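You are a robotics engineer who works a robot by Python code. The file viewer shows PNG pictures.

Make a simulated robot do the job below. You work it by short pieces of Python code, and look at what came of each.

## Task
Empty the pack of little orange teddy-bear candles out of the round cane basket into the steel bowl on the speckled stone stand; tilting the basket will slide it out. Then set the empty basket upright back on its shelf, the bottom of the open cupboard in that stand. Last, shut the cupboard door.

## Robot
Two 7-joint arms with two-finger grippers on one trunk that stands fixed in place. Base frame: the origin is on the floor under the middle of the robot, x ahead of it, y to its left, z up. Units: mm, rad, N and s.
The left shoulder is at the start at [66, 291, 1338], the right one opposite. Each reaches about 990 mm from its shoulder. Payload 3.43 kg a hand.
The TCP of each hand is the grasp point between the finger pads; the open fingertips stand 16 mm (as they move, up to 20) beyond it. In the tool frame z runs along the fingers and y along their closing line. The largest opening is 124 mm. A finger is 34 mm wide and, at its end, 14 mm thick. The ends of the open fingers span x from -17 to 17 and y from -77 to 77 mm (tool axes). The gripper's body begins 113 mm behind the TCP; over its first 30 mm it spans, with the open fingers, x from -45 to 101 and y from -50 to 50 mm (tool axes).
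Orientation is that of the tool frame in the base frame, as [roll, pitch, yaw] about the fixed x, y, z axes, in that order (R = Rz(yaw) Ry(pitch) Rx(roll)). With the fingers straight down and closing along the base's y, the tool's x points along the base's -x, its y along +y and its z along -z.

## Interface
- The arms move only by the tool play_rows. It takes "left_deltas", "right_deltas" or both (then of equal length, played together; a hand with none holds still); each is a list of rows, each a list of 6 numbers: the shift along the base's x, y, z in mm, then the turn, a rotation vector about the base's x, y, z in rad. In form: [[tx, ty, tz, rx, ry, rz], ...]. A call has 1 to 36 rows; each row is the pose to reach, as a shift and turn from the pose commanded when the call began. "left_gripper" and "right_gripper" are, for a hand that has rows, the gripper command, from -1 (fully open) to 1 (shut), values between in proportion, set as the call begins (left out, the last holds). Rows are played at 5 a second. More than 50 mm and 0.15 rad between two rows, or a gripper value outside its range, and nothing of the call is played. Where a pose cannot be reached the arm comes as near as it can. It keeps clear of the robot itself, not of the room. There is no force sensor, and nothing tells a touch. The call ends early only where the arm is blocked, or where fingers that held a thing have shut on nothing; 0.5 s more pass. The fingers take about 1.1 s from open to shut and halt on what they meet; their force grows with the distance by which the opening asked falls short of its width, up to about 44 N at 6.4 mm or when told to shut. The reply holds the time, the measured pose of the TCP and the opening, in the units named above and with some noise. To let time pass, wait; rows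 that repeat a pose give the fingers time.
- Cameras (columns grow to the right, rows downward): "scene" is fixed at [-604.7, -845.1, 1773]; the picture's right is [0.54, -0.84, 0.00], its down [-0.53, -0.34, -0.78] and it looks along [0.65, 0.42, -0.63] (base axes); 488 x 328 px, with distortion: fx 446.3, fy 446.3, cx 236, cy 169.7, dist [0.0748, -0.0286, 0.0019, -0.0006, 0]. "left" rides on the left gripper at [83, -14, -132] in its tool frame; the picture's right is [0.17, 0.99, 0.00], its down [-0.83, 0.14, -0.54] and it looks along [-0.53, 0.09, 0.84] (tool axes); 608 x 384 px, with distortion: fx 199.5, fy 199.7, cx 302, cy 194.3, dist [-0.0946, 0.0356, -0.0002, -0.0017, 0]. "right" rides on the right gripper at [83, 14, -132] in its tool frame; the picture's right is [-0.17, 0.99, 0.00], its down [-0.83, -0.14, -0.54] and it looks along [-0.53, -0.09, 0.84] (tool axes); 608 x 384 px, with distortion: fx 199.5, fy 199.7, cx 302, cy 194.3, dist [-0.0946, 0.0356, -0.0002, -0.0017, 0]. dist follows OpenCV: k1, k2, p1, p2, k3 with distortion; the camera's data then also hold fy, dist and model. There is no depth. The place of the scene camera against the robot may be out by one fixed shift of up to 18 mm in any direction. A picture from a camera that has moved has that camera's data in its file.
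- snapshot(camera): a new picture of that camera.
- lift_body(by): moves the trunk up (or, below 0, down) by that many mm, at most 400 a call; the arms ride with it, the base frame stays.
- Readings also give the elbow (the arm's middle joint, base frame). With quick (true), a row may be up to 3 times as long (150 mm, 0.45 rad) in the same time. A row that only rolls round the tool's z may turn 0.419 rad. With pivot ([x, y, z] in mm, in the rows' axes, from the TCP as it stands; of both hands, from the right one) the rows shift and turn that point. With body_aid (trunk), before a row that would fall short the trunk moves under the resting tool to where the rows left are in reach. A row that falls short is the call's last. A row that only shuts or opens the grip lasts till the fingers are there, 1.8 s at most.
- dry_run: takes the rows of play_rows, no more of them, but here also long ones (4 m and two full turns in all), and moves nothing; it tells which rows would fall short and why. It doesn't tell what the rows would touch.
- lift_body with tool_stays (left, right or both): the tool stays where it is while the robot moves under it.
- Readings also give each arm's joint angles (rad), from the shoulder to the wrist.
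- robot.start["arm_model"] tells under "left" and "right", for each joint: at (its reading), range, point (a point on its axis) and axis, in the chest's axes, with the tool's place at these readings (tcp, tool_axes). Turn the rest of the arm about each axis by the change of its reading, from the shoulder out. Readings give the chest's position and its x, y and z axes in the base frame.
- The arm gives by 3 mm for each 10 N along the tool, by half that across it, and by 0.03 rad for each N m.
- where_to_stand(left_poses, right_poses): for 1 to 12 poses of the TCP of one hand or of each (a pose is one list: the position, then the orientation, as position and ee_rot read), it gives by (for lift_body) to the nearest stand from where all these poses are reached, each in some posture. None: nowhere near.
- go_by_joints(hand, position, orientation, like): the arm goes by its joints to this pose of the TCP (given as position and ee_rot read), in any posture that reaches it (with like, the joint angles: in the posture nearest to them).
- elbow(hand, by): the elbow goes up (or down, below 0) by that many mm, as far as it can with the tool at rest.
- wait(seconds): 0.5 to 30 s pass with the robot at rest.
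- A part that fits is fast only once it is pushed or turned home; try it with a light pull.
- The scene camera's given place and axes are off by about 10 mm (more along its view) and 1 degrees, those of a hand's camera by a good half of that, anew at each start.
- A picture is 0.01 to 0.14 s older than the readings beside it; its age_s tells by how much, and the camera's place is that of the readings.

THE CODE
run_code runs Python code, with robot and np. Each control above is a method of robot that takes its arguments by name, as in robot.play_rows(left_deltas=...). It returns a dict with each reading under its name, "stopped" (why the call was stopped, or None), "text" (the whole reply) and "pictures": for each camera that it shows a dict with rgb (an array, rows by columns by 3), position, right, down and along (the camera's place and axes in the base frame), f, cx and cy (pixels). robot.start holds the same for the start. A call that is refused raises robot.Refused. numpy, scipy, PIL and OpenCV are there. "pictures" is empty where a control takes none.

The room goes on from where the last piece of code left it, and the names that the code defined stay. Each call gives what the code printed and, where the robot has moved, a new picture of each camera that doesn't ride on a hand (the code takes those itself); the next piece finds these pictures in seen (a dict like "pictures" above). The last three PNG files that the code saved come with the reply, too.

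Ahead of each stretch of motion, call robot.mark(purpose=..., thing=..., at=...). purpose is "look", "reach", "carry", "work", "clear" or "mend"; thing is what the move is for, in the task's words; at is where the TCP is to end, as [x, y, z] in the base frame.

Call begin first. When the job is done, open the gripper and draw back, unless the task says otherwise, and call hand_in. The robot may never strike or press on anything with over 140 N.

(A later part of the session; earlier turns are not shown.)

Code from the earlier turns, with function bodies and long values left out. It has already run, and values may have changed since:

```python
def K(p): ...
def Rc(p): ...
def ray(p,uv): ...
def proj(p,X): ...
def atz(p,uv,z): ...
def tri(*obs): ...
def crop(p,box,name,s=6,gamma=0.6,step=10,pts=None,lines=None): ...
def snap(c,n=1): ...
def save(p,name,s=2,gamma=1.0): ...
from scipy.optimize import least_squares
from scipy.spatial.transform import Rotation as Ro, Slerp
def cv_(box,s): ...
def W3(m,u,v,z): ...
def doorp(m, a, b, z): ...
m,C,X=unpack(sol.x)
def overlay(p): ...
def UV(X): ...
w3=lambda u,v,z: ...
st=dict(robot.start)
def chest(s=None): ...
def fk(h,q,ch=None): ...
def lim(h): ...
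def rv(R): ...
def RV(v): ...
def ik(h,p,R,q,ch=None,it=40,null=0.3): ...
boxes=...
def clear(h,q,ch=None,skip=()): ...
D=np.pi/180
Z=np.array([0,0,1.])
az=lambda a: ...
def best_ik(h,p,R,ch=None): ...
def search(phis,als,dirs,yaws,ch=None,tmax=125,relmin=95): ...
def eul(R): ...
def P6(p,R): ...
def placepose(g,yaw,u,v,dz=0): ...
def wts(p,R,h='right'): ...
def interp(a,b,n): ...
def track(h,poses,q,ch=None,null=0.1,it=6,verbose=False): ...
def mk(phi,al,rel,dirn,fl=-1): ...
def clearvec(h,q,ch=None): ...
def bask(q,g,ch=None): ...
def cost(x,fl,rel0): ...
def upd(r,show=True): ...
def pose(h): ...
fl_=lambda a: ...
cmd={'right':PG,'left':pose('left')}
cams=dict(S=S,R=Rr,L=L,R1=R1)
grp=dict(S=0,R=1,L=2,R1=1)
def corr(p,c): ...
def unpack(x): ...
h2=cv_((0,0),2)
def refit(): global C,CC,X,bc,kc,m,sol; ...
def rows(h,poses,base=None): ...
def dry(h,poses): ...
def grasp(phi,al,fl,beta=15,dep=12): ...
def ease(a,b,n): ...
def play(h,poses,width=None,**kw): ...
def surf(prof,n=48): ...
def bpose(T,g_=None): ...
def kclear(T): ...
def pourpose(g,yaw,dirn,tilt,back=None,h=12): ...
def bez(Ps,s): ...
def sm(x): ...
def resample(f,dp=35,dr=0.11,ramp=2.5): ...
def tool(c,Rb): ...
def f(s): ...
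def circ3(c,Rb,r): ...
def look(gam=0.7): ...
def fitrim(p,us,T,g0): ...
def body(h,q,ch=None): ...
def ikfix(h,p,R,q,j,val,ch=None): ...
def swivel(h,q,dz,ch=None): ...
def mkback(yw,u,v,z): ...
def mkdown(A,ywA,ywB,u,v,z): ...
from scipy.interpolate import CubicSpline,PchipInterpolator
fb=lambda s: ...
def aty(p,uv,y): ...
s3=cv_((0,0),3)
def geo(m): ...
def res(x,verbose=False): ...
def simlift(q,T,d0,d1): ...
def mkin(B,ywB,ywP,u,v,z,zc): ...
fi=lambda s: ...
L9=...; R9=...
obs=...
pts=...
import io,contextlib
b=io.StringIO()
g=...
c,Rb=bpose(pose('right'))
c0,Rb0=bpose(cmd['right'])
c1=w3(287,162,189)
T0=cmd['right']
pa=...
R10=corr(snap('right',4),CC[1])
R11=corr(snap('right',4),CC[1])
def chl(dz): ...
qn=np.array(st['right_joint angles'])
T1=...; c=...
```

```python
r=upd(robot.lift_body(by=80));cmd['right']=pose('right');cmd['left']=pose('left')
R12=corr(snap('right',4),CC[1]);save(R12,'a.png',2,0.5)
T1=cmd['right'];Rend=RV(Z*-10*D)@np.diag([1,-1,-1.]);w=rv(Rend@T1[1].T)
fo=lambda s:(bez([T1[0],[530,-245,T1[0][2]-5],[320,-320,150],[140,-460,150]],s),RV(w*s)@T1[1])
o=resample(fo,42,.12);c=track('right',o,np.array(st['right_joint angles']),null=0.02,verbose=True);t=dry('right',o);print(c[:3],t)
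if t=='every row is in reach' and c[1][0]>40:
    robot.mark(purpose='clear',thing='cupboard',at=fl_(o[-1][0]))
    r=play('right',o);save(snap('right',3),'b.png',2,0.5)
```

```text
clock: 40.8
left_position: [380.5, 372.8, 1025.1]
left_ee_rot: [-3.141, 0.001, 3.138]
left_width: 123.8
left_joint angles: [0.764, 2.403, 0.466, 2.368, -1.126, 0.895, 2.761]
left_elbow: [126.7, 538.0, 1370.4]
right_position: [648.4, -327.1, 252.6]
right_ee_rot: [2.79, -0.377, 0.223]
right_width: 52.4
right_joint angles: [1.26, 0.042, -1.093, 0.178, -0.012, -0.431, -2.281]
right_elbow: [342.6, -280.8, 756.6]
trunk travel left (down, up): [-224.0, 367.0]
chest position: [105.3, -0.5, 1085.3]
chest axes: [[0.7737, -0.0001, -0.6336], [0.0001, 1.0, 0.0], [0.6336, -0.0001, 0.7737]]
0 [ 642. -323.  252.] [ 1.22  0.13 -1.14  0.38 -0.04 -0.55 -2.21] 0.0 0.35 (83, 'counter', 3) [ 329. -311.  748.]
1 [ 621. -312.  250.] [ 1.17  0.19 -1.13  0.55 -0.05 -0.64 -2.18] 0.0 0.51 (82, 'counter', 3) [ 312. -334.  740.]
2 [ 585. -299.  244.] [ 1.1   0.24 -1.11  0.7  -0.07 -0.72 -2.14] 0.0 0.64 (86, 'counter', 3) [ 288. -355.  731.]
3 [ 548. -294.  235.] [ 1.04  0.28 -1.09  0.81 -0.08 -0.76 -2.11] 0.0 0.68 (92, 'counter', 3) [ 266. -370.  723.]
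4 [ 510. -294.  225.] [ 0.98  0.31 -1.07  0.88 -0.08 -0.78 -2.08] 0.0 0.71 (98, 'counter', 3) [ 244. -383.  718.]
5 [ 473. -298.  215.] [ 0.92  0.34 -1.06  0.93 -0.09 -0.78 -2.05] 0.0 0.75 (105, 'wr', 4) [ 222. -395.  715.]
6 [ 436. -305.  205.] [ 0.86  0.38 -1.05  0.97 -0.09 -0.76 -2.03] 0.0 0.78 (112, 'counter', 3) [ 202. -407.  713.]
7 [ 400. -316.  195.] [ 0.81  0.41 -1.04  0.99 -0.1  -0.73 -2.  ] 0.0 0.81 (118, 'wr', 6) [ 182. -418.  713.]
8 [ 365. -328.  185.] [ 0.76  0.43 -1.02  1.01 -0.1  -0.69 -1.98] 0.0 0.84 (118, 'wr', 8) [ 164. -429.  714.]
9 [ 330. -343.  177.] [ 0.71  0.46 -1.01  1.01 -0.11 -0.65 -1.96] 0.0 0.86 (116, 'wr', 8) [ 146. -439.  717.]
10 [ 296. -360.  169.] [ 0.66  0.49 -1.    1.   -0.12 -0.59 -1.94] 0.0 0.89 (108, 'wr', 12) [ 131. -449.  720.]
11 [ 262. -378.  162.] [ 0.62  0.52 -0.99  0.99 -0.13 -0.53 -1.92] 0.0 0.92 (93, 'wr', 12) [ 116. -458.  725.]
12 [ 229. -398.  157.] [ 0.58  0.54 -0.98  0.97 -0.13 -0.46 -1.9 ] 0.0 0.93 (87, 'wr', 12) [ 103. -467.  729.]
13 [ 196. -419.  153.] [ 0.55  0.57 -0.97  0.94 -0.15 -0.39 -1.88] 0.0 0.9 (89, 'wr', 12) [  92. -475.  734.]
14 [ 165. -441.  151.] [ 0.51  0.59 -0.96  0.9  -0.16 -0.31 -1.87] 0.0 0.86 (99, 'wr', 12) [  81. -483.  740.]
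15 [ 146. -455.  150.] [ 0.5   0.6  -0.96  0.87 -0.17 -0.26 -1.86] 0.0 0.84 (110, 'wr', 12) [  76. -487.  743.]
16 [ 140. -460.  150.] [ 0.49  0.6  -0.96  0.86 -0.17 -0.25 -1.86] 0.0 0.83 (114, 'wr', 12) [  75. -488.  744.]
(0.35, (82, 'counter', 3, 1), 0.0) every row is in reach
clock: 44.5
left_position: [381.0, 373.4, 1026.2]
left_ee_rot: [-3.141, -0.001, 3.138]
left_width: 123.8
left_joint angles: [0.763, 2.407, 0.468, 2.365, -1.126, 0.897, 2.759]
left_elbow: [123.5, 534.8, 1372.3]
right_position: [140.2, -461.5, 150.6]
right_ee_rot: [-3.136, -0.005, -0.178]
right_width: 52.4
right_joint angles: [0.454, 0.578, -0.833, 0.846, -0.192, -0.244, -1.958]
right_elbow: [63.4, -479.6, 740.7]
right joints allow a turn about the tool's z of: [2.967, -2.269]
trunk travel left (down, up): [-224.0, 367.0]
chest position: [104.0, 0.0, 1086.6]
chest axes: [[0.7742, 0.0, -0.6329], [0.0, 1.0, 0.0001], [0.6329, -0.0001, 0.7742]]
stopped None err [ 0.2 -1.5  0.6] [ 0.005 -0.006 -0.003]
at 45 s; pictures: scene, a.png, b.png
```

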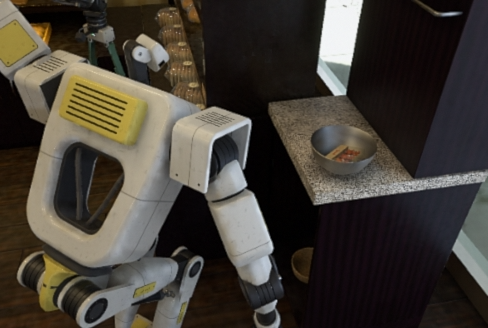

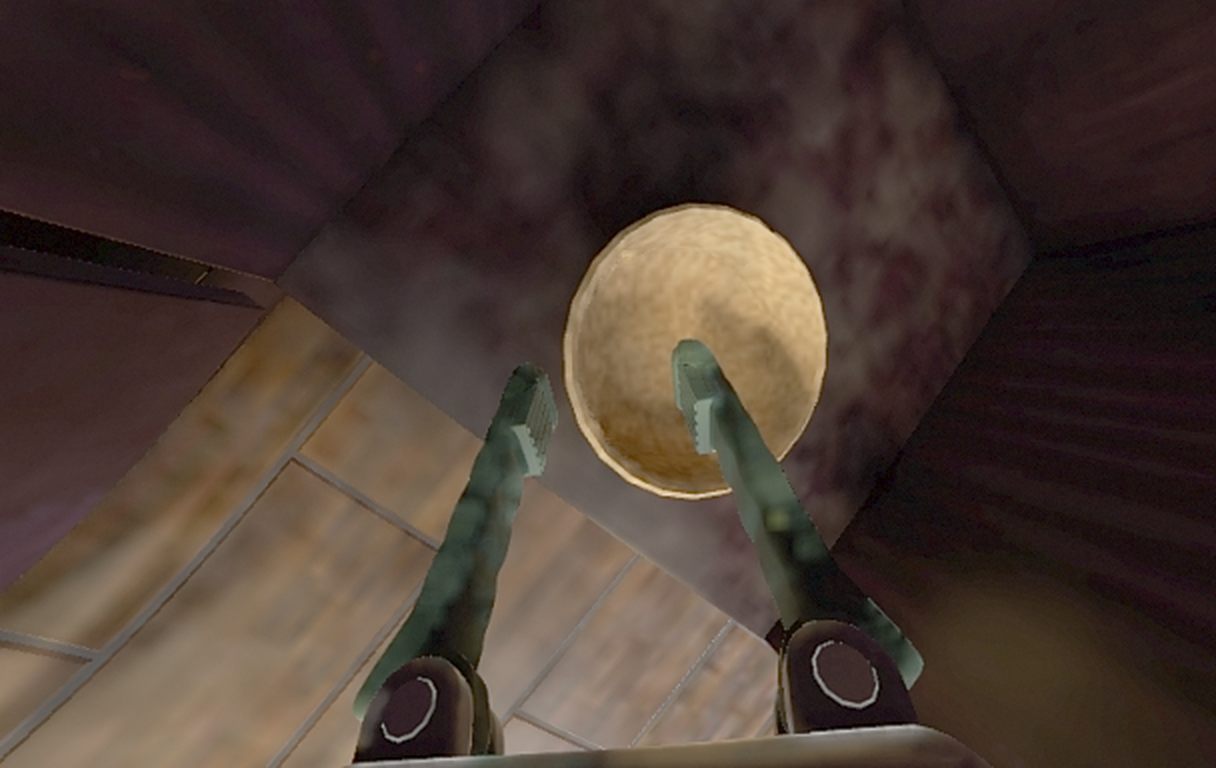

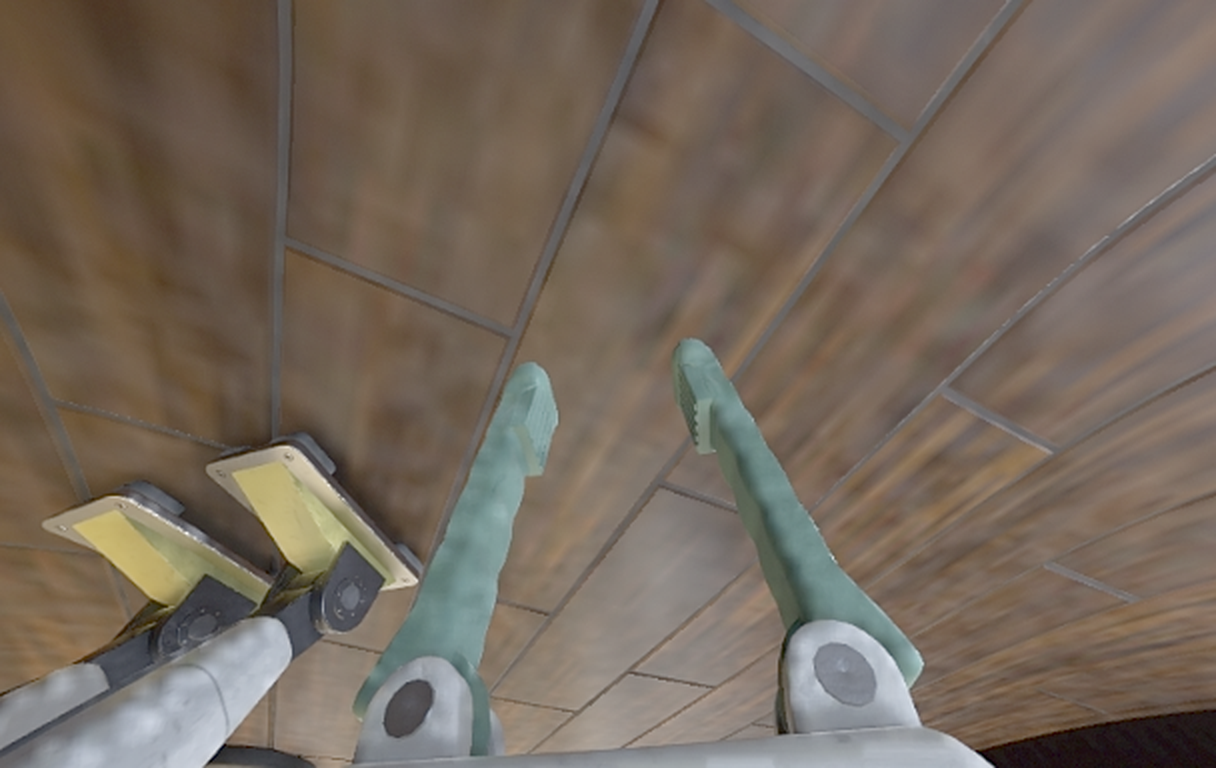

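```python
print('rim',[UV(atz(R12,uv,191)).round() for uv in h2((565,350),(700,204),(828,345),(695,498),(600,450))])
HG=doorp(m,0,m['dt'],0);print('hinge',HG,UV(HG))
eu=w3(1,0,0)-w3(0,0,0);ev=w3(0,1,0)-w3(0,0,0)
def dframe(a): return -eu*np.cos(a*D)-ev*np.sin(a*D),eu*np.sin(a*D)-ev*np.cos(a*D)   # along, outward normal
A0=90+m['da']/D;print(A0)
door_box=boxes.pop('door')
def torso_clear(h,q,ch):
    Pn,rad=body(h,q,ch);Lc=(Pn-ch[0])@ch[1]
    return (np.linalg.norm(np.maximum(np.maximum(np.array([-150,-170,-520])-Lc,Lc-[50,170,40]),0),axis=1)-rad-25)[1:]
angs=[A0,70,52,35,18,0]
def dcost(x,ch,rend):
    Q=x.reshape(-1,7);lo,hi=lim('left');r=[]
    for a,q in zip(angs,Q):
        p,R,_,_=fk('left',q,ch);tip=p+12*R[:,2];al_,n=dframe(a);e=tip-HG
        r+=[(e@n-12)/2,(tip[2]-785)/10,(e@al_-np.interp(a,[0,A0],[rend,370]))/15,max(0,np.interp(a,[0,A0],[.62,.15])+R[:,2]@n)*15]
        r+=list(np.maximum(0,np.array([.3,.12,.3,.4,.3,.3,.4])-np.minimum(q-lo,hi-q))*8)+list(np.maximum(0,np.r_[[60]*11,40,40,15]-clearvec('left',q,ch))/15)+list(np.maximum(0,-torso_clear('left',q,ch))/15)
    r+=list((np.diff(Q,axis=0)*[1,1,1,1,1,1,1]).ravel())
    return np.array(r)
DS={}
for dz in (-50,):
  for rend in (230,290):
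    for j7 in (2.0,-1.0):
        ch=chl(dz);s=least_squares(dcost,np.tile([1.5,0.2,1.6,1.4,-0.5,0.3,j7],6),args=(ch,rend),max_nfev=40);DS[rend,j7]=s.x.reshape(-1,7);print(dz,rend,j7,round(s.cost,2))
        for a,q in zip(angs,s.x.reshape(-1,7)):
            p,R,ps,_=fk('left',q,ch);print('  ',round(a),q.round(2),p.round(),round((p-HG)@dframe(a)[0]),R[:,2].round(2),R[:,0].round(2),clear('left',q,ch),round(torso_clear('left',q,ch).min()),ps[3].round())
```

```text
rim [array([356., 108., 191.]), array([351., 224., 191.]), array([224., 227., 191.]), array([234.,  91., 191.]), array([304.,  78., 191.])]
hinge [ 715.087 -132.007    0.   ] [527.245   9.938   0.   ]
87.94375342739694
-50 230 2.0 712.31
   88 [ 1.44 -0.74  2.27  0.43 -1.13  1.8   2.01] [457. 117. 786.] 359 [-0.41  0.71 -0.57] [-0.55  0.31  0.78] (0, 'panel', 11) -2 [ 314.   51. 1102.]
   70 [ 1.49 -0.7   2.56  0.28 -1.25  2.    2.  ] [407.  22. 789.] 344 [-0.65  0.35 -0.67] [-0.58  0.35  0.74] (23, 'panel', 9) 2 [ 323.   57. 1106.]
   52 [ 0.41  0.04  2.22  4.45 -0.04  1.    2.  ] [348. -69. 829.] 372 [ 0.42 -0.55 -0.72] [ 0.5   0.81 -0.31] (205, 'panel', 12) 31 [ 33. 334. 907.]
   35 [ 0.5  -0.16  2.21  4.7  -0.03  0.88  2.  ] [ 385. -169.  831.] 332 [ 0.42 -0.62 -0.66] [ 0.53  0.76 -0.37] (180, 'panel', 12) 2 [ 70. 257. 904.]
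   18 [-1.1  -1.95 -0.2   1.51 -0.3  -0.85  2.  ] [ 475. -231.  790.] 259 [ 0.58 -0.62 -0.53] [0.78 0.61 0.15] (121, 'counter', 13) -74 [ 226.  -63. 1257.]
   0 [-1.15 -1.95 -0.56  1.2   0.14 -0.38  2.  ] [ 539. -280.  795.] 229 [ 0.47 -0.53 -0.71] [0.8  0.59 0.09] (30, 'counter', 13) -73 [ 231.  -61. 1253.]
-50 230 -1.0 306.31
   88 [ 1.46 -0.7   2.3   0.4  -0.48  1.87 -1.18] [456. 117. 785.] 360 [-0.47  0.77 -0.43] [-0.06 -0.52 -0.85] (1, 'panel', 11) 3 [ 325.   62. 1102.]
   70 [ 1.4  -0.26  2.94  0.39 -1.39  2.65 -1.11] [373.  52. 783.] 387 [-0.74 -0.66 -0.13] [ 0.17 -0.   -0.99] (12, 'panel', 8) 51 [ 356.  197. 1040.]
   52 [ 0.52  0.13  2.06  4.45 -0.09  0.98 -1.07] [347. -69. 829.] 373 [ 0.44 -0.55 -0.71] [-0.57 -0.78  0.25] (216, 'panel', 11) 52 [ 81. 370. 910.]
   35 [ 0.97 -0.47  1.71  0.33 -1.19 -1.66 -1.03] [ 436. -159.  779.] 280 [-0.04 -0.98  0.17] [-0.45 -0.14 -0.88] (58, 'panel', 9) 6 [244. 146. 972.]
   18 [ 0.88 -0.43  0.63  0.38 -1.26 -0.6  -1.01] [ 479. -227.  783.] 253 [ 0.12 -0.99  0.01] [-0.03 -0.02 -1.  ] (58, 'panel', 9) 5 [244. 148. 971.]
   0 [ 0.9  -0.44  0.16  0.42 -0.95 -0.1  -1.  ] [ 541. -275.  786.] 224 [ 0.32 -0.95 -0.05] [ 0.13  0.1  -0.99] (58, 'panel', 8) 4 [253. 131. 984.]
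-50 290 2.0 699.69
   88 [ 1.44 -0.74  2.28  0.43 -1.2   1.79  2.  ] [456. 117. 786.] 360 [-0.4   0.7  -0.58] [-0.59  0.28  0.75] (0, 'panel', 11) -2 [ 313.   50. 1101.]
   70 [ 1.49 -0.7   2.56  0.31 -1.24  2.01  2.  ] [398.  27. 787.] 355 [-0.68  0.35 -0.64] [-0.55  0.33  0.76] (23, 'panel', 9) 2 [ 322.   56. 1106.]
   52 [ 0.38  0.06  2.2   4.42 -0.05  1.02  2.  ] [328. -67. 829.] 392 [ 0.4  -0.55 -0.74] [ 0.51  0.8  -0.32] (222, 'panel', 12) 32 [ 23. 339. 909.]
   35 [ 0.44 -0.14  2.19  4.67 -0.03  0.85  2.  ] [ 356. -174.  830.] 361 [ 0.4  -0.65 -0.64] [ 0.53  0.74 -0.41] (206, 'panel', 12) 0 [ 47. 262. 904.]
   18 [-1.1  -1.95 -0.23  1.54 -0.05 -0.99  2.  ] [ 433. -252.  790.] 305 [ 0.45 -0.74 -0.5 ] [ 0.82  0.57 -0.09] (135, 'counter', 13) -74 [ 227.  -63. 1257.]
   0 [-1.16 -1.94 -0.57  1.14  0.28 -0.38  2.  ] [ 499. -321.  796.] 287 [ 0.34 -0.61 -0.71] [ 0.85  0.53 -0.04] (27, 'counter', 13) -72 [ 231.  -61. 1252.]
-50 290 -1.0 299.16
   88 [ 1.46 -0.7   2.3   0.4  -0.49  1.87 -1.19] [456. 117. 785.] 360 [-0.47  0.77 -0.43] [-0.07 -0.52 -0.85] (1, 'panel', 11) 3 [ 324.   62. 1102.]
   70 [ 1.4  -0.27  2.93  0.41 -1.37  2.63 -1.1 ] [364.  56. 782.] 397 [-0.77 -0.63 -0.11] [ 0.15 -0.01 -0.99] (13, 'panel', 8) 50 [ 356.  194. 1041.]
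   52 [ 0.49  0.15  2.04  4.41 -0.1   0.99 -1.07] [327. -67. 829.] 393 [ 0.42 -0.56 -0.72] [-0.57 -0.77  0.27] (232, 'panel', 11) 54 [ 71. 377. 912.]
   35 [ 0.96 -0.46  1.66  0.31 -1.18 -1.74 -1.03] [ 402. -165.  778.] 314 [-0.16 -0.97  0.16] [-0.45 -0.07 -0.89] (59, 'panel', 9) 6 [242. 147. 970.]
   18 [ 0.92 -0.46  0.65  0.36 -1.25 -0.84 -1.01] [ 439. -249.  784.] 299 [-0.09 -0.99 -0.07] [-0.03  0.07 -1.  ] (58, 'panel', 9) 5 [254. 137. 982.]
   0 [ 0.94 -0.48  0.06  0.42 -0.93 -0.26 -1.  ] [ 502. -316.  787.] 281 [ 0.14 -0.98 -0.16] [ 0.19  0.18 -0.96] (48, 'counter', 13) 2 [260. 116. 997.]
at 45 s; pictures: none, as the robot has not moved
```

```python
ch=chl(-50);lo,hi=lim('left')
def dpose(a,r,lean,tw,z=785,d=12,along=0):
    al_,n=dframe(a);zt=-Z*np.cos(lean*D)-n*np.sin(lean*D);zt=zt*np.cos(along*D)-al_*np.sin(along*D)
    x=az(tw);x=x-zt*(x@zt);x/=np.linalg.norm(x);R=np.c_[x,np.cross(zt,x),zt]
    return HG+al_*r+n*d+Z*z-12*zt,R
for rend in (230,290):
    for tw in (180,90,0):
        q=np.array([1.3,0.3,-1.6,1.8,-0.5,0.5,{180:2,90:0.5,0:-1}[tw]]);Q=[]
        for a in angs:
            q=ik('left',*dpose(a,np.interp(a,[0,A0],[rend,370]),np.interp(a,[0,A0],[45,10]),tw),q,ch,it=60)[0];Q.append(q)
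        s=least_squares(dcost,np.clip(Q,lo+.01,hi-.01).ravel(),args=(ch,rend),max_nfev=60,bounds=(np.tile(lo,6),np.tile(hi,6)));DS[rend,tw]=s.x.reshape(-1,7);print(rend,tw,round(s.cost,2))
        for a,q in zip(angs,s.x.reshape(-1,7)):
            p,R,ps,_=fk('left',q,ch);print('  ',round(a),q.round(2),p.round(),round((p-HG)@dframe(a)[0]),R[:,2].round(2),R[:,0].round(2),clear('left',q,ch),round(torso_clear('left',q,ch).min()),ps[3].round())
```

```text
230 180 0.19
   88 [ 1.77  0.59 -1.83  1.96 -0.99 -0.35  2.1 ] [451. 131. 797.] 373 [ 0.06 -0.26 -0.96] [-0.74  0.64 -0.21] (98, 'panel', 11) 139 [ 400.  478. 1191.]
   70 [ 1.71  0.43 -1.81  1.95 -0.9  -0.36  2.1 ] [410.  27. 796.] 343 [ 0.   -0.39 -0.92] [-0.69  0.67 -0.28] (83, 'panel', 8) 125 [ 417.  422. 1162.]
   52 [ 1.64  0.25 -1.79  1.83 -0.79 -0.41  2.1 ] [406. -77. 795.] 314 [ 0.03 -0.5  -0.87] [-0.7   0.61 -0.37] (60, 'panel', 8) 108 [ 424.  357. 1134.]
   35 [ 1.59  0.09 -1.77  1.65 -0.67 -0.47  2.1 ] [ 430. -164.  795.] 286 [ 0.11 -0.57 -0.81] [-0.74  0.5  -0.45] (60, 'panel', 8) 91 [ 421.  296. 1115.]
   18 [ 1.54 -0.05 -1.75  1.43 -0.54 -0.52  2.1 ] [ 477. -232.  794.] 258 [ 0.23 -0.6  -0.76] [-0.79  0.34 -0.51] (60, 'panel', 7) 75 [ 410.  242. 1101.]
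   0 [ 1.51 -0.18 -1.74  1.16 -0.4  -0.52  2.1 ] [ 540. -280.  794.] 228 [ 0.37 -0.6  -0.71] [-0.82  0.15 -0.56] (28, 'counter', 13) 58 [ 395.  191. 1094.]
230 90 0.17
   88 [ 1.98  0.49 -2.11  1.96 -0.81 -0.25  1.11] [451. 131. 797.] 372 [ 0.03 -0.23 -0.97] [ 0.24  0.94 -0.22] (93, 'panel', 11) 126 [ 427.  447. 1249.]
   70 [ 1.9   0.34 -2.06  1.94 -0.73 -0.27  1.11] [410.  26. 796.] 343 [-0.02 -0.36 -0.93] [ 0.33  0.88 -0.35] (76, 'panel', 8) 112 [ 443.  392. 1221.]
   52 [ 1.82  0.17 -2.02  1.83 -0.62 -0.33  1.11] [406. -77. 796.] 314 [ 0.01 -0.48 -0.88] [ 0.34  0.83 -0.45] (60, 'panel', 8) 97 [ 448.  329. 1192.]
   35 [ 1.76  0.03 -1.98  1.65 -0.53 -0.38  1.11] [ 431. -164.  795.] 286 [ 0.1  -0.56 -0.82] [ 0.31  0.8  -0.51] (61, 'panel', 7) 82 [ 443.  273. 1169.]
   18 [ 1.7  -0.11 -1.97  1.44 -0.44 -0.45  1.11] [ 477. -232.  794.] 258 [ 0.24 -0.6  -0.77] [ 0.24  0.8  -0.55] (60, 'panel', 7) 67 [ 430.  220. 1152.]
   0 [ 1.64 -0.23 -1.96  1.18 -0.34 -0.48  1.11] [ 540. -280.  794.] 228 [ 0.39 -0.6  -0.7 ] [ 0.14  0.79 -0.6 ] (29, 'counter', 13) 53 [ 411.  175. 1134.]
230 0 0.17
   88 [ 1.98  0.49 -2.12  1.96 -0.8  -0.25  0.35] [451. 131. 797.] 372 [ 0.03 -0.23 -0.97] [ 0.85  0.52 -0.1 ] (93, 'panel', 11) 126 [ 427.  446. 1251.]
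   70 [ 1.91  0.34 -2.07  1.94 -0.72 -0.27  0.35] [410.  26. 796.] 343 [-0.02 -0.36 -0.93] [ 0.89  0.41 -0.18] (68, 'panel', 12) 112 [ 443.  391. 1223.]
   52 [ 1.83  0.17 -2.02  1.83 -0.62 -0.33  0.35] [406. -77. 796.] 314 [ 0.01 -0.48 -0.88] [ 0.9   0.39 -0.2 ] (58, 'panel', 12) 96 [ 449.  329. 1194.]
   35 [ 1.77  0.03 -1.99  1.65 -0.52 -0.38  0.35] [ 431. -164.  795.] 286 [ 0.1  -0.56 -0.82] [ 0.88  0.44 -0.19] (60, 'panel', 7) 81 [ 444.  272. 1172.]
   18 [ 1.71 -0.11 -1.98  1.44 -0.43 -0.44  0.35] [ 477. -232.  794.] 258 [ 0.24 -0.6  -0.77] [ 0.83  0.53 -0.16] (60, 'panel', 7) 66 [ 431.  219. 1154.]
   0 [ 1.65 -0.23 -1.97  1.18 -0.33 -0.48  0.35] [ 540. -280.  794.] 228 [ 0.39 -0.6  -0.7 ] [ 0.74  0.66 -0.15] (29, 'counter', 13) 53 [ 411.  174. 1136.]
290 180 0.22
   88 [ 1.71  0.59 -1.72  1.93 -1.08 -0.31  2.18] [451. 131. 797.] 372 [ 0.02 -0.25 -0.97] [-0.81  0.56 -0.16] (93, 'panel', 11) 139 [ 394.  478. 1174.]
   70 [ 1.65  0.44 -1.71  1.93 -1.   -0.31  2.18] [400.  32. 796.] 355 [-0.06 -0.38 -0.92] [-0.76  0.61 -0.2 ] (80, 'panel', 8) 127 [ 408.  428. 1145.]
   52 [ 1.58  0.28 -1.7   1.83 -0.87 -0.35  2.18] [382. -74. 795.] 337 [-0.07 -0.5  -0.86] [-0.78  0.57 -0.27] (60, 'panel', 8) 110 [ 413.  365. 1115.]
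   35 [ 1.52  0.1  -1.69  1.64 -0.74 -0.38  2.18] [ 396. -170.  795.] 320 [-0.02 -0.59 -0.8 ] [-0.82  0.47 -0.33] (60, 'panel', 8) 92 [ 410.  299. 1095.]
   18 [ 1.48 -0.06 -1.67  1.4  -0.6  -0.39  2.18] [ 436. -254.  794.] 304 [ 0.08 -0.66 -0.75] [-0.88  0.3  -0.36] (65, 'panel', 7) 73 [ 398.  237. 1081.]
   0 [ 1.43 -0.23 -1.66  1.1  -0.42 -0.42  2.18] [ 499. -321.  793.] 286 [ 0.25 -0.68 -0.69] [-0.91  0.06 -0.4 ] (26, 'counter', 13) 51 [ 375.  171. 1076.]
290 90 0.2
   88 [ 1.96  0.46 -2.06  1.92 -0.89 -0.2   0.95] [452. 130. 797.] 372 [-0.01 -0.2  -0.98] [ 0.41  0.89 -0.18] (85, 'panel', 11) 124 [ 430.  438. 1244.]
   70 [ 1.88  0.33 -2.02  1.92 -0.81 -0.21  0.95] [400.  31. 796.] 354 [-0.08 -0.32 -0.94] [ 0.49  0.81 -0.32] (68, 'panel', 8) 112 [ 443.  388. 1217.]
   52 [ 1.8   0.17 -1.98  1.83 -0.7  -0.26  0.95] [382. -75. 796.] 337 [-0.07 -0.45 -0.89] [ 0.5   0.75 -0.43] (60, 'panel', 8) 97 [ 447.  328. 1186.]
   35 [ 1.73  0.03 -1.94  1.64 -0.59 -0.27  0.95] [ 397. -170.  795.] 320 [-0.03 -0.56 -0.83] [ 0.45  0.73 -0.52] (61, 'panel', 7) 82 [ 439.  271. 1159.]
   18 [ 1.66 -0.12 -1.91  1.41 -0.48 -0.3   0.95] [ 436. -254.  794.] 304 [ 0.08 -0.64 -0.76] [ 0.36  0.73 -0.58] (64, 'panel', 7) 66 [ 424.  216. 1138.]
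   0 [ 1.58 -0.27 -1.9   1.11 -0.34 -0.35  0.95] [ 499. -321.  793.] 286 [ 0.26 -0.67 -0.69] [ 0.25  0.74 -0.62] (26, 'counter', 13) 48 [ 396.  158. 1119.]
290 0 0.2
   88 [ 1.98  0.46 -2.09  1.92 -0.86 -0.2  -0.08] [452. 130. 797.] 372 [-0.   -0.2  -0.98] [ 0.99  0.11 -0.03] (72, 'panel', 12) 123 [ 431.  436. 1250.]
   70 [ 1.9   0.33 -2.04  1.93 -0.78 -0.2  -0.08] [400.  31. 796.] 354 [-0.08 -0.33 -0.94] [ 1.    0.   -0.08] (40, 'panel', 12) 111 [ 444.  387. 1222.]
   52 [ 1.82  0.17 -2.    1.83 -0.67 -0.24 -0.08] [382. -75. 796.] 337 [-0.08 -0.46 -0.88] [ 1.   -0.02 -0.08] (60, 'panel', 8) 96 [ 448.  328. 1190.]
   35 [ 1.74  0.03 -1.96  1.64 -0.56 -0.26 -0.08] [ 397. -170.  795.] 320 [-0.03 -0.57 -0.82] [ 1.    0.04 -0.07] (61, 'panel', 7) 82 [ 441.  271. 1163.]
   18 [ 1.67 -0.12 -1.93  1.41 -0.45 -0.29 -0.08] [ 436. -254.  794.] 304 [ 0.08 -0.65 -0.76] [ 0.98  0.17 -0.04] (64, 'panel', 7) 66 [ 425.  216. 1141.]
   0 [ 1.59 -0.27 -1.92  1.11 -0.33 -0.34 -0.08] [ 499. -321.  793.] 286 [ 0.26 -0.68 -0.69] [ 0.93  0.36 -0.  ] (26, 'counter', 13) 48 [ 398.  158. 1121.]
at 45 s; pictures: none, as the robot has not moved
```

```python
robot.mark(purpose='reach',thing='cupboard door',at=[465.,150.,797.])
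r=upd(robot.lift_body(by=220));cmd['right']=pose('right');cmd['left']=pose('left')
Qd=DS[230,180];ch=chest();p0,R0_,_,_=fk('left',Qd[0],chl(-50));al_,n=dframe(A0)
PP=(p0+n*45+al_*25+Z*150,R0_);qp=ik('left',*PP,Qd[0],null=0.05,it=10)[0];print(qp,PP)
boxes['door']=([490,-517,105],[530,13,842])
q0=np.array(st['left_joint angles'])
for s in np.linspace(0,1,11):
    q=q0+(qp-q0)*s;p,R,ps,_=fk('left',q);print(p.round(),UV(p).round(),R[:,2].round(2),clear('left',q),ps[3].round())
print('knee',aty(C['S'],(178,278),-150))
```

```text
clock: 47.8
left_position: [380.5, 373.9, 1245.4]
left_ee_rot: [-3.14, 0.0, 3.14]
left_width: 123.8
left_joint angles: [0.463, 2.475, 0.45, 2.243, -1.093, 0.878, 2.7]
left_elbow: [114.2, 515.6, 1597.3]
right_position: [139.6, -461.7, 371.5]
right_ee_rot: [3.138, -0.005, -0.177]
right_width: 52.4
right_joint angles: [0.421, 0.639, -1.134, 0.871, -0.192, -0.255, -1.698]
right_elbow: [71.2, -500.2, 964.3]
trunk travel left (down, up): [-444.0, 147.0]
chest position: [60.3, -0.3, 1299.0]
chest axes: [[0.8832, 0.0, -0.4689], [0.0, 1.0, 0.0001], [0.4689, -0.0001, 0.8832]]
[ 2.088  0.754 -1.717  2.183 -1.189 -0.072  2.248] (array([462.985, 180.934, 946.54 ]), array([[-0.74 ,  0.671,  0.057],
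       [ 0.638,  0.726, -0.257],
       [-0.214, -0.153, -0.965]]))
[ 380.  374. 1247.] [ 650. -584. 1247.] [-0.  0. -1.] (288, 'panel', 11) [ 115.  518. 1600.]
[ 386.  424. 1233.] [ 690. -616. 1233.] [ 0.1  -0.12 -0.99] (342, 'panel', 11) [  73.  572. 1554.]
[ 390.  455. 1201.] [ 715. -635. 1201.] [ 0.18 -0.23 -0.96] (380, 'panel', 11) [  48.  616. 1495.]
[ 398.  462. 1157.] [ 726. -633. 1157.] [ 0.23 -0.34 -0.91] (393, 'panel', 13) [  44.  649. 1429.]
[ 413.  443. 1110.] [ 722. -610. 1110.] [ 0.24 -0.44 -0.87] (375, 'panel', 13) [  61.  669. 1363.]
[ 430.  401. 1067.] [ 705. -568. 1067.] [ 0.22 -0.51 -0.83] (321, 'door', 13) [  98.  676. 1307.]
[ 445.  345. 1031.] [ 676. -518. 1031.] [ 0.16 -0.56 -0.81] (269, 'door', 13) [ 150.  669. 1264.]
[ 454.  285. 1004.] [ 639. -469. 1004.] [ 0.1  -0.56 -0.82] (226, 'door', 13) [ 211.  650. 1241.]
[457. 232. 982.] [ 603. -430.  982.] [ 0.05 -0.51 -0.86] (189, 'panel', 11) [ 274.  619. 1239.]
[457. 195. 963.] [ 577. -403.  963.] [ 0.02 -0.41 -0.91] (150, 'panel', 11) [ 333.  579. 1258.]
[463. 181. 947.] [ 572. -389.  947.] [ 0.06 -0.26 -0.96] (124, 'panel', 11) [ 380.  531. 1294.]
knee [  82. -150.  523.]
at 48 s; pictures: scene
```

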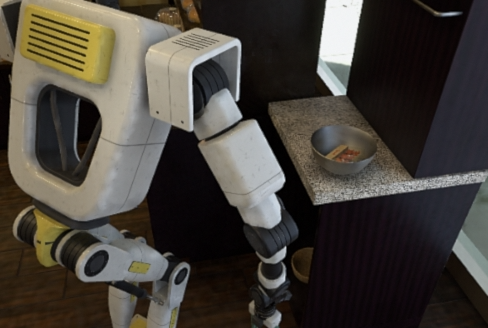

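```python
r=upd(robot.go_by_joints(hand='left',position=fl_(PP[0]),orientation=fl_(eul(PP[1])),like=fl_(qp)));cmd['left']=PP
def doorlines(p,a):
    al_,n=dframe(a);o=[]
    for b in (0,-m['dt']):
        P0=HG+n*b;P1=P0+al_*m['dw']
        for A,B in ((P0+Z*m['dzt'],P1+Z*m['dzt']),(P1+Z*m['dzt'],P1+Z*m['dzb']),(P0+Z*m['dzb'],P1+Z*m['dzb'])):
            Xs=np.linspace(A,B,40);Xc=(Xs-p['position'])@Rc(p);ok=(Xc[:,2]>0)&(np.hypot(Xc[:,0],Xc[:,1])<2*Xc[:,2])
            if ok.sum()>1:o.append(proj(p,Xs[ok]))
    return o
L10=corr(snap('left',3),CC[2]);crop(L10,(0,0,608,384),'a.png',3,0.5,step=0,lines=doorlines(L10,A0))
# push path
Ts=[fk('left',q,chl(-50))[:2] for q in Qd];sl=Slerp(angs[::-1],Ro.from_matrix([T[1] for T in Ts[::-1]]))
rvs=CubicSpline(angs[::-1],[rv(T[1]@Ts[0][1].T) for T in Ts[::-1]])
def push(a,d=14,z=792):
    al_,n=dframe(a);R=RV(rvs(np.clip(a,0,A0)))@Ts[0][1];return HG+al_*np.interp(a,[0,A0],[250,375])+n*d+Z*z,R
pa=[push(A0,35)]+[push(a,18) for a in np.linspace(A0,0,20)]
print(dry('left',pa));boxes.pop('door');print(track('left',pa,np.array(st['left_joint angles']),null=0.02,verbose=True)[:4])
```

```text
clock: 53.7
left_position: [463.5, 179.7, 945.5]
left_ee_rot: [-2.984, 0.214, 2.43]
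left_width: 123.8
left_joint angles: [2.133, 0.749, -1.759, 2.189, -1.162, -0.058, 2.26]
left_elbow: [384.7, 530.1, 1303.2]
right_position: [141.2, -461.8, 369.7]
right_ee_rot: [3.138, -0.005, -0.177]
right_width: 52.4
right_joint angles: [0.421, 0.649, -1.133, 0.892, -0.194, -0.264, -1.695]
right_elbow: [68.7, -500.5, 962.7]
trunk travel left (down, up): [-444.0, 147.0]
chest position: [61.3, -0.2, 1295.7]
chest axes: [[0.8818, 0.0001, -0.4716], [0.0, 1.0, 0.0002], [0.4716, -0.0002, 0.8818]]
every row is in reach
0 [463. 148. 792.] [ 1.83  0.62 -1.88  1.95 -0.94 -0.31  2.05] 0.0 0.52 (101, 'panel', 11) [ 399.  488. 1200.]
1 [452. 136. 792.] [ 1.82  0.59 -1.88  1.97 -0.95 -0.34  2.1 ] 0.0 0.51 (100, 'panel', 11) [ 403.  480. 1197.]
2 [436. 109. 792.] [ 1.8   0.56 -1.87  1.98 -0.94 -0.34  2.1 ] 0.0 0.53 (96, 'panel', 11) [ 408.  468. 1189.]
3 [423.  83. 792.] [ 1.78  0.52 -1.86  1.99 -0.92 -0.35  2.1 ] 0.0 0.53 (93, 'panel', 11) [ 413.  454. 1181.]
4 [413.  55. 792.] [ 1.76  0.47 -1.85  1.98 -0.9  -0.36  2.1 ] 0.0 0.53 (93, 'panel', 11) [ 417.  439. 1172.]
5 [404.  27. 792.] [ 1.74  0.43 -1.84  1.97 -0.87 -0.37  2.11] 0.0 0.55 (87, 'panel', 8) [ 420.  423. 1163.]
6 [399.  -0. 792.] [ 1.72  0.38 -1.83  1.95 -0.85 -0.39  2.11] 0.0 0.57 (80, 'panel', 8) [ 423.  406. 1154.]
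7 [396. -28. 792.] [ 1.7   0.34 -1.82  1.92 -0.82 -0.4   2.11] 0.0 0.59 (74, 'panel', 8) [ 425.  389. 1145.]
8 [395. -55. 792.] [ 1.68  0.29 -1.81  1.89 -0.8  -0.42  2.11] 0.0 0.63 (70, 'panel', 8) [ 426.  371. 1137.]
9 [396. -82. 792.] [ 1.65  0.24 -1.8   1.85 -0.77 -0.45  2.11] 0.0 0.65 (67, 'panel', 8) [ 426.  354. 1129.]
10 [ 400. -108.  792.] [ 1.64  0.2  -1.79  1.81 -0.74 -0.47  2.11] 0.0 0.6 (66, 'panel', 8) [ 425.  336. 1121.]
11 [ 405. -133.  792.] [ 1.62  0.15 -1.78  1.76 -0.72 -0.49  2.11] 0.0 0.55 (67, 'panel', 8) [ 424.  318. 1114.]
12 [ 413. -157.  792.] [ 1.6   0.11 -1.77  1.7  -0.69 -0.51  2.11] 0.0 0.51 (69, 'panel', 8) [ 421.  301. 1108.]
13 [ 422. -180.  792.] [ 1.58  0.06 -1.76  1.65 -0.66 -0.53  2.1 ] 0.0 0.47 (73, 'panel', 7) [ 418.  284. 1103.]
14 [ 434. -202.  792.] [ 1.57  0.02 -1.75  1.59 -0.62 -0.54  2.1 ] 0.0 0.42 (71, 'panel', 7) [ 415.  268. 1097.]
15 [ 446. -222.  792.] [ 1.55 -0.02 -1.74  1.52 -0.59 -0.56  2.09] 0.0 0.38 (70, 'panel', 7) [ 411.  252. 1093.]
16 [ 460. -240.  792.] [ 1.53 -0.06 -1.74  1.45 -0.55 -0.57  2.09] 0.0 0.34 (71, 'panel', 7) [ 407.  237. 1089.]
17 [ 475. -257.  792.] [ 1.52 -0.1  -1.73  1.38 -0.52 -0.57  2.08] 0.0 0.31 (72, 'panel', 7) [ 402.  222. 1086.]
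18 [ 492. -272.  792.] [ 1.51 -0.14 -1.72  1.31 -0.48 -0.57  2.07] 0.0 0.27 (65, 'counter', 13) [ 397.  208. 1084.]
19 [ 509. -285.  792.] [ 1.5  -0.17 -1.71  1.23 -0.44 -0.57  2.06] 0.0 0.23 (45, 'counter', 13) [ 392.  193. 1083.]
20 [ 526. -297.  792.] [ 1.49 -0.21 -1.7   1.15 -0.41 -0.56  2.06] 0.0 0.19 (26, 'counter', 13) [ 387.  179. 1082.]
(0.19, (26, 'counter', 13, 20), 0.0, 0.3)
at 54 s; pictures: scene, a.png
```

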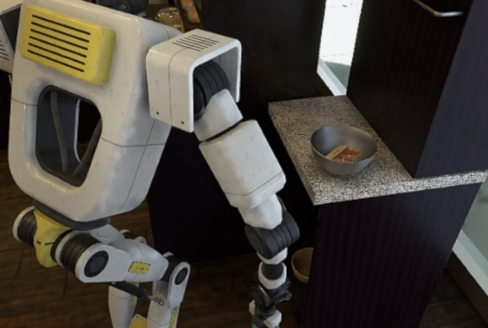

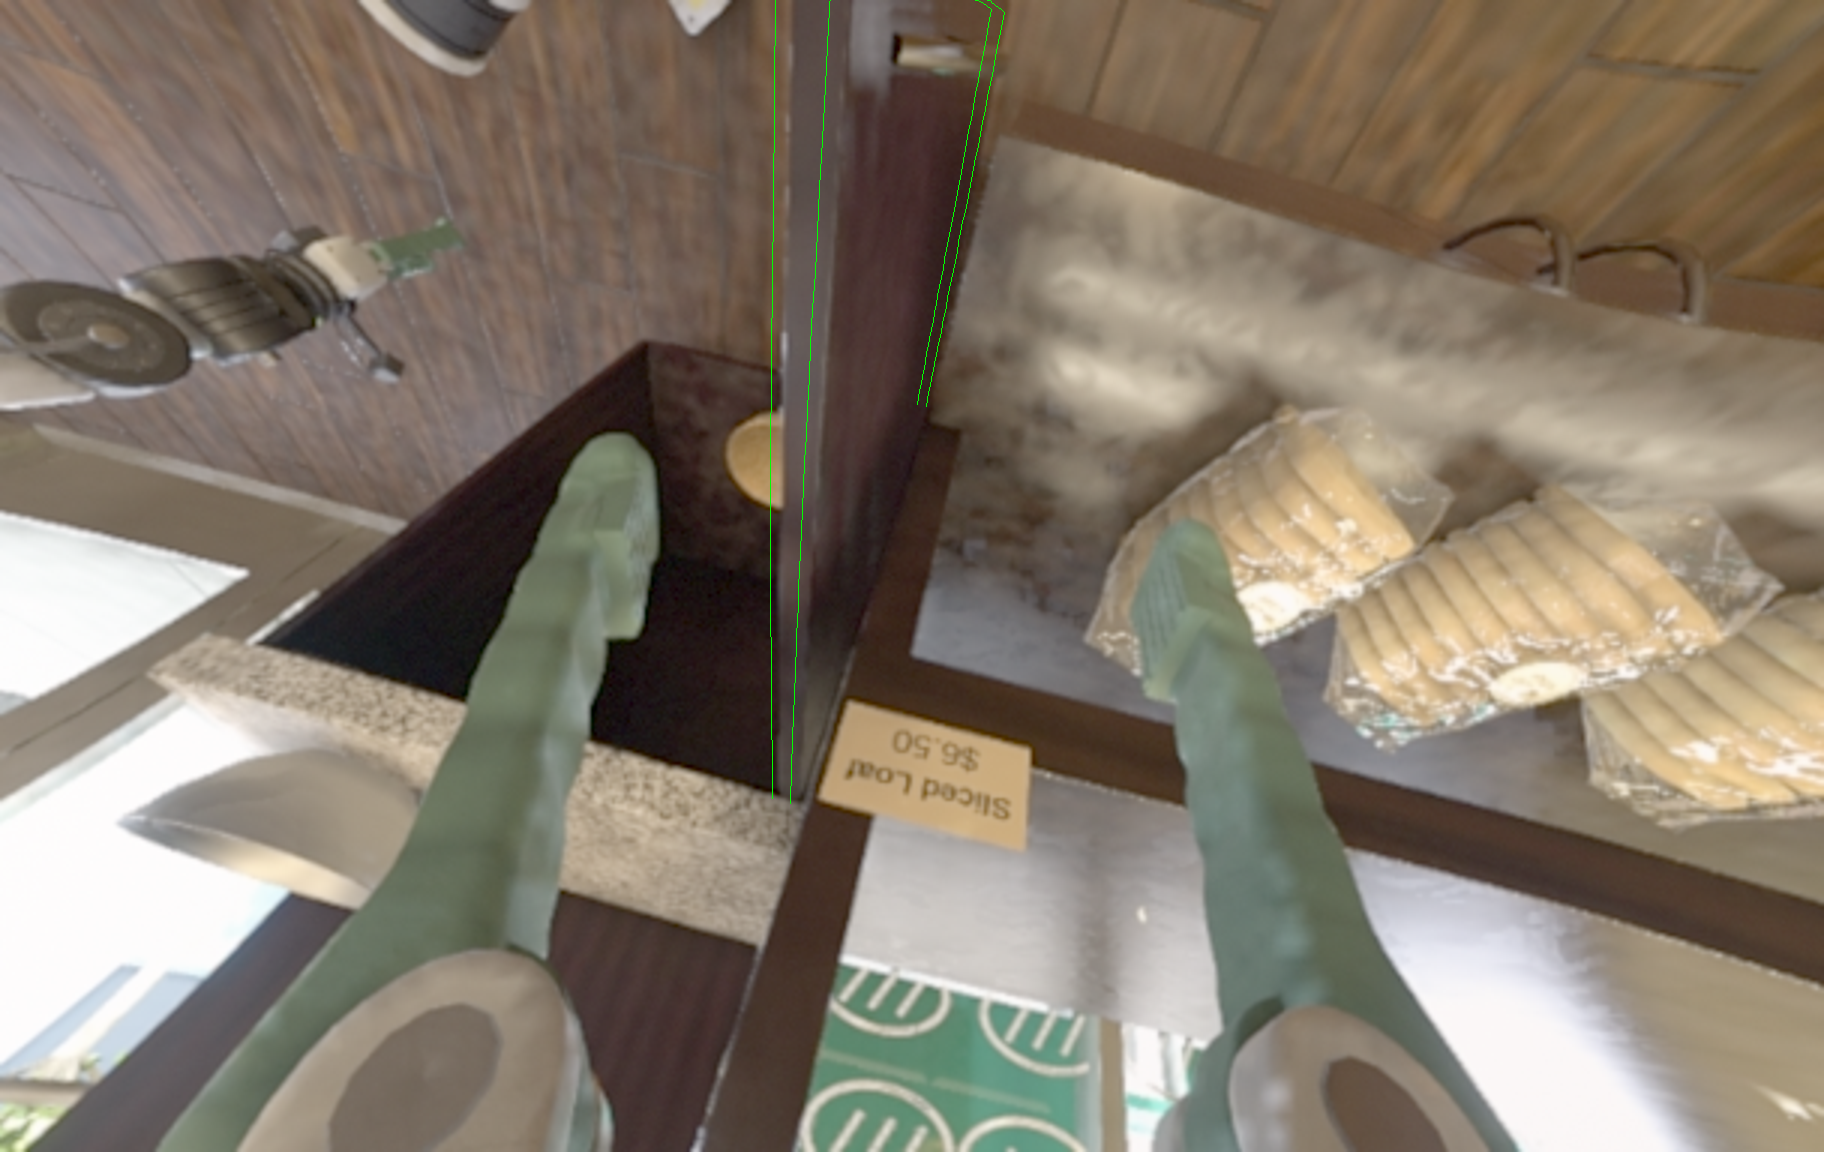

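```python
ks=[atz(L10,uv,z) for uv in s3((470,74),(500,50)) for z in (540,600)];print([(k.round(),round(np.linalg.norm((k-HG)[:2]))) for k in ks])
if min(np.linalg.norm((k-HG)[:2]) for k in ks)>545:
    T0=cmd['left'];T1=push(A0,30);al_,n=dframe(A0)
    ss=[.02,.06,.13,.22,.33,.46,.6,.74,.88,1]
    app=[(bez([T0[0],T0[0]-Z*90,T1[0]+n*35+Z*5,T1[0]],s),T0[1]) for s in ss]
    r=play('left',app,0)
    aa=[86.5,84.5,82,79,75.5,71.5,67.5,63.5,59.5,55.5,51.5,47.5,43.5,39.5,35.5,31.5,28,24.5,21.5,18.5,16,14,12,10.5,9.5,9]
    robot.mark(purpose='work',thing='push the cupboard door shut',at=fl_(push(0,20)[0]))
    r=play('left',[push(a,20) for a in aa])
    L11=corr(snap('left',4),CC[2]);crop(L11,(0,0,608,384),'a.png',3,0.5,step=0,lines=doorlines(L11,9))
    S11=corr(snap('scene',4),CC[0]);crop(S11,(200,70,400,328),'b.png',5,0.45,step=0,lines=doorlines(S11,0))
    R13=corr(snap('right',4),CC[1]);crop(R13,(0,0,608,384),'c.png',3,0.5,step=0,lines=doorlines(R13,0))
```

```text
[(array([ 156., -118.,  540.]), 559), (array([183., -75., 600.]), 535), (array([164., -83., 540.]), 554), (array([189., -43., 600.]), 533)]
at 54 s; pictures: none, as the robot has not moved
```

```python
S10=corr(snap('scene',4),CC[0]);crop(S10,(130,235,220,315),'a.png',12,0.6)
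crop(L10,(100,0,260,60),'b.png',9,0.6)
```

```text
at 54 s; pictures: a.png, b.png
```

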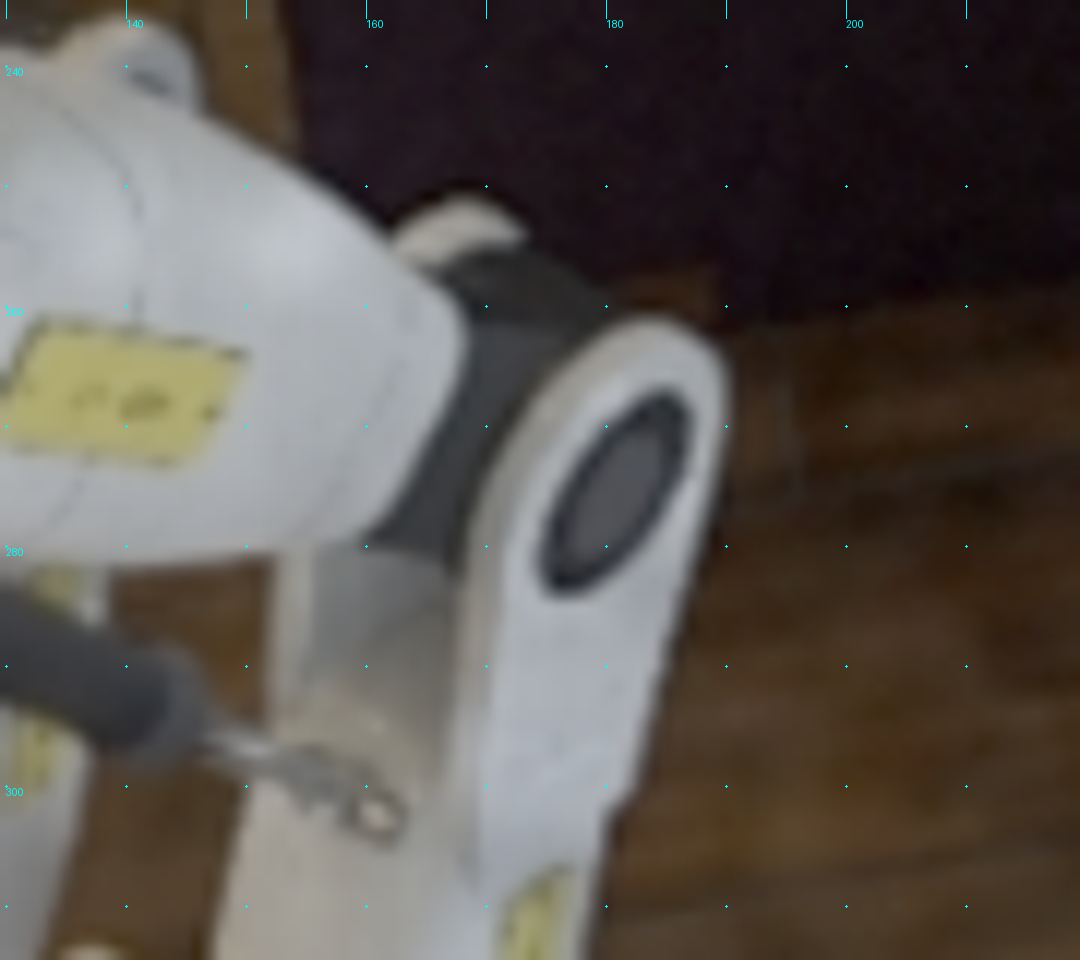

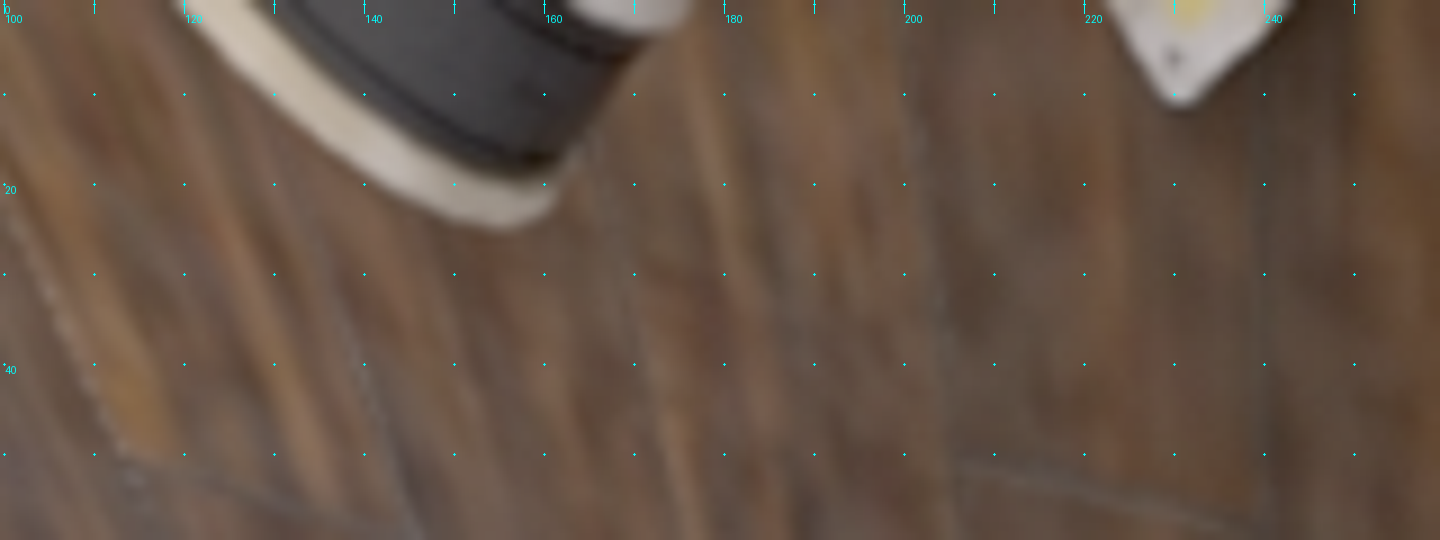

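```python
ka=cv_((130,235),12);kb=cv_((100,0),9)
def aty2(p,uv,y):
    o,d=ray(p,uv);return o+d*(y-o[1])/d[1]
def fkn(x):
    c=x[:3];r=list(aty2(S10,ka((617,495))[0],c[1])-c)
    for p,us in ((S10,ka((733,400),(705,342),(655,328))),(L10,kb((178,5),(290,115),(400,190),(500,229)))):
        r+=[np.linalg.norm(aty2(p,uv,c[1])-c)-x[3] for uv in us]
    return r
s=least_squares(fkn,[90,-160,560,50]);print(s.x,s.fun.round(1),'gap',HG[0]-m['dw']-(s.x[0]+s.x[3]))
```

```text
[ 107.322 -159.143  541.357   33.342] [-19.8  -0.   -6.6   3.9  -5.6   9.1 -11.3 -19.8  -0.8  24.6] gap 48.0079413096218
at 54 s; pictures: none, as the robot has not moved
```

```python
T0=cmd['left'];T1=push(A0,30);al_,n=dframe(A0)
ss=[.02,.06,.13,.22,.33,.46,.6,.74,.88,1]
app=[(bez([T0[0],T0[0]-Z*90,T1[0]+n*35+Z*5,T1[0]],s),T0[1]) for s in ss]
robot.mark(purpose='reach',thing='cupboard door',at=fl_(T1[0]))
r=play('left',app,0)
if r['stopped'] is None:
    aa=[86.5,84.5,82,79,75.5,71.5,67.5,63.5,59.5,55.5,51.5,47.5,43.5,39.5,35.5,31.5,28,24.5,21.5,18.5,16,14,12,10.5,9.5,9]
    robot.mark(purpose='work',thing='push the cupboard door shut',at=fl_(push(0,20)[0]))
    r=play('left',[push(a,20) for a in aa])
L11=corr(snap('left',4),CC[2]);crop(L11,(0,0,608,384),'a.png',3,0.5,step=0,lines=doorlines(L11,9))
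S11=corr(snap('scene',4),CC[0]);crop(S11,(200,70,400,328),'b.png',5,0.45,step=0,lines=doorlines(S11,0))
R13=corr(snap('right',4),CC[1]);crop(R13,(0,0,608,384),'c.png',3,0.5,step=0,lines=doorlines(R13,0))
```

```text
clock: 56.2
left_position: [459.3, 145.2, 791.4]
left_ee_rot: [-2.988, 0.217, 2.428]
left_width: 0.2
left_joint angles: [1.82, 0.606, -1.876, 1.95, -0.946, -0.325, 2.063]
left_elbow: [401.2, 485.8, 1197.4]
right_position: [141.2, -461.6, 369.7]
right_ee_rot: [3.138, -0.005, -0.177]
right_width: 52.4
right_joint angles: [0.421, 0.642, -1.133, 0.878, -0.194, -0.258, -1.698]
right_elbow: [69.7, -498.4, 960.8]
left joints allow a turn about the tool's z of: [5.236, -1.047]
trunk travel left (down, up): [-444.0, 147.0]
chest position: [60.8, -0.5, 1297.5]
chest axes: [[0.8829, 0.0, -0.4696], [0.0, 1.0, 0.0], [0.4696, 0.0, 0.8829]]
stopped None err [-0.7  0.7 -0.6] [ 0.002 -0.004 -0.001]
clock: 61.8
left_position: [492.1, -271.0, 793.3]
left_ee_rot: [-2.63, 0.565, 2.839]
left_width: 0.2
left_joint angles: [1.517, -0.138, -1.737, 1.306, -0.473, -0.567, 2.087]
left_elbow: [397.7, 207.0, 1090.8]
right_position: [141.2, -461.5, 369.7]
right_ee_rot: [3.138, -0.005, -0.177]
right_width: 52.4
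right_joint angles: [0.422, 0.641, -1.134, 0.874, -0.194, -0.257, -1.698]
right_elbow: [69.6, -498.5, 964.4]
left joints allow a turn about the tool's z of: [1.222, -1.222]
trunk travel left (down, up): [-444.0, 147.0]
chest position: [60.8, -0.5, 1297.9]
chest axes: [[0.8831, 0.0, -0.4691], [0.0, 1.0, 0.0], [0.4691, 0.0, 0.8831]]
stopped None err [0.9 0.1 1.3] [ 0.004 -0.    -0.003]
at 62 s; pictures: scene, a.png, b.png, c.png
```

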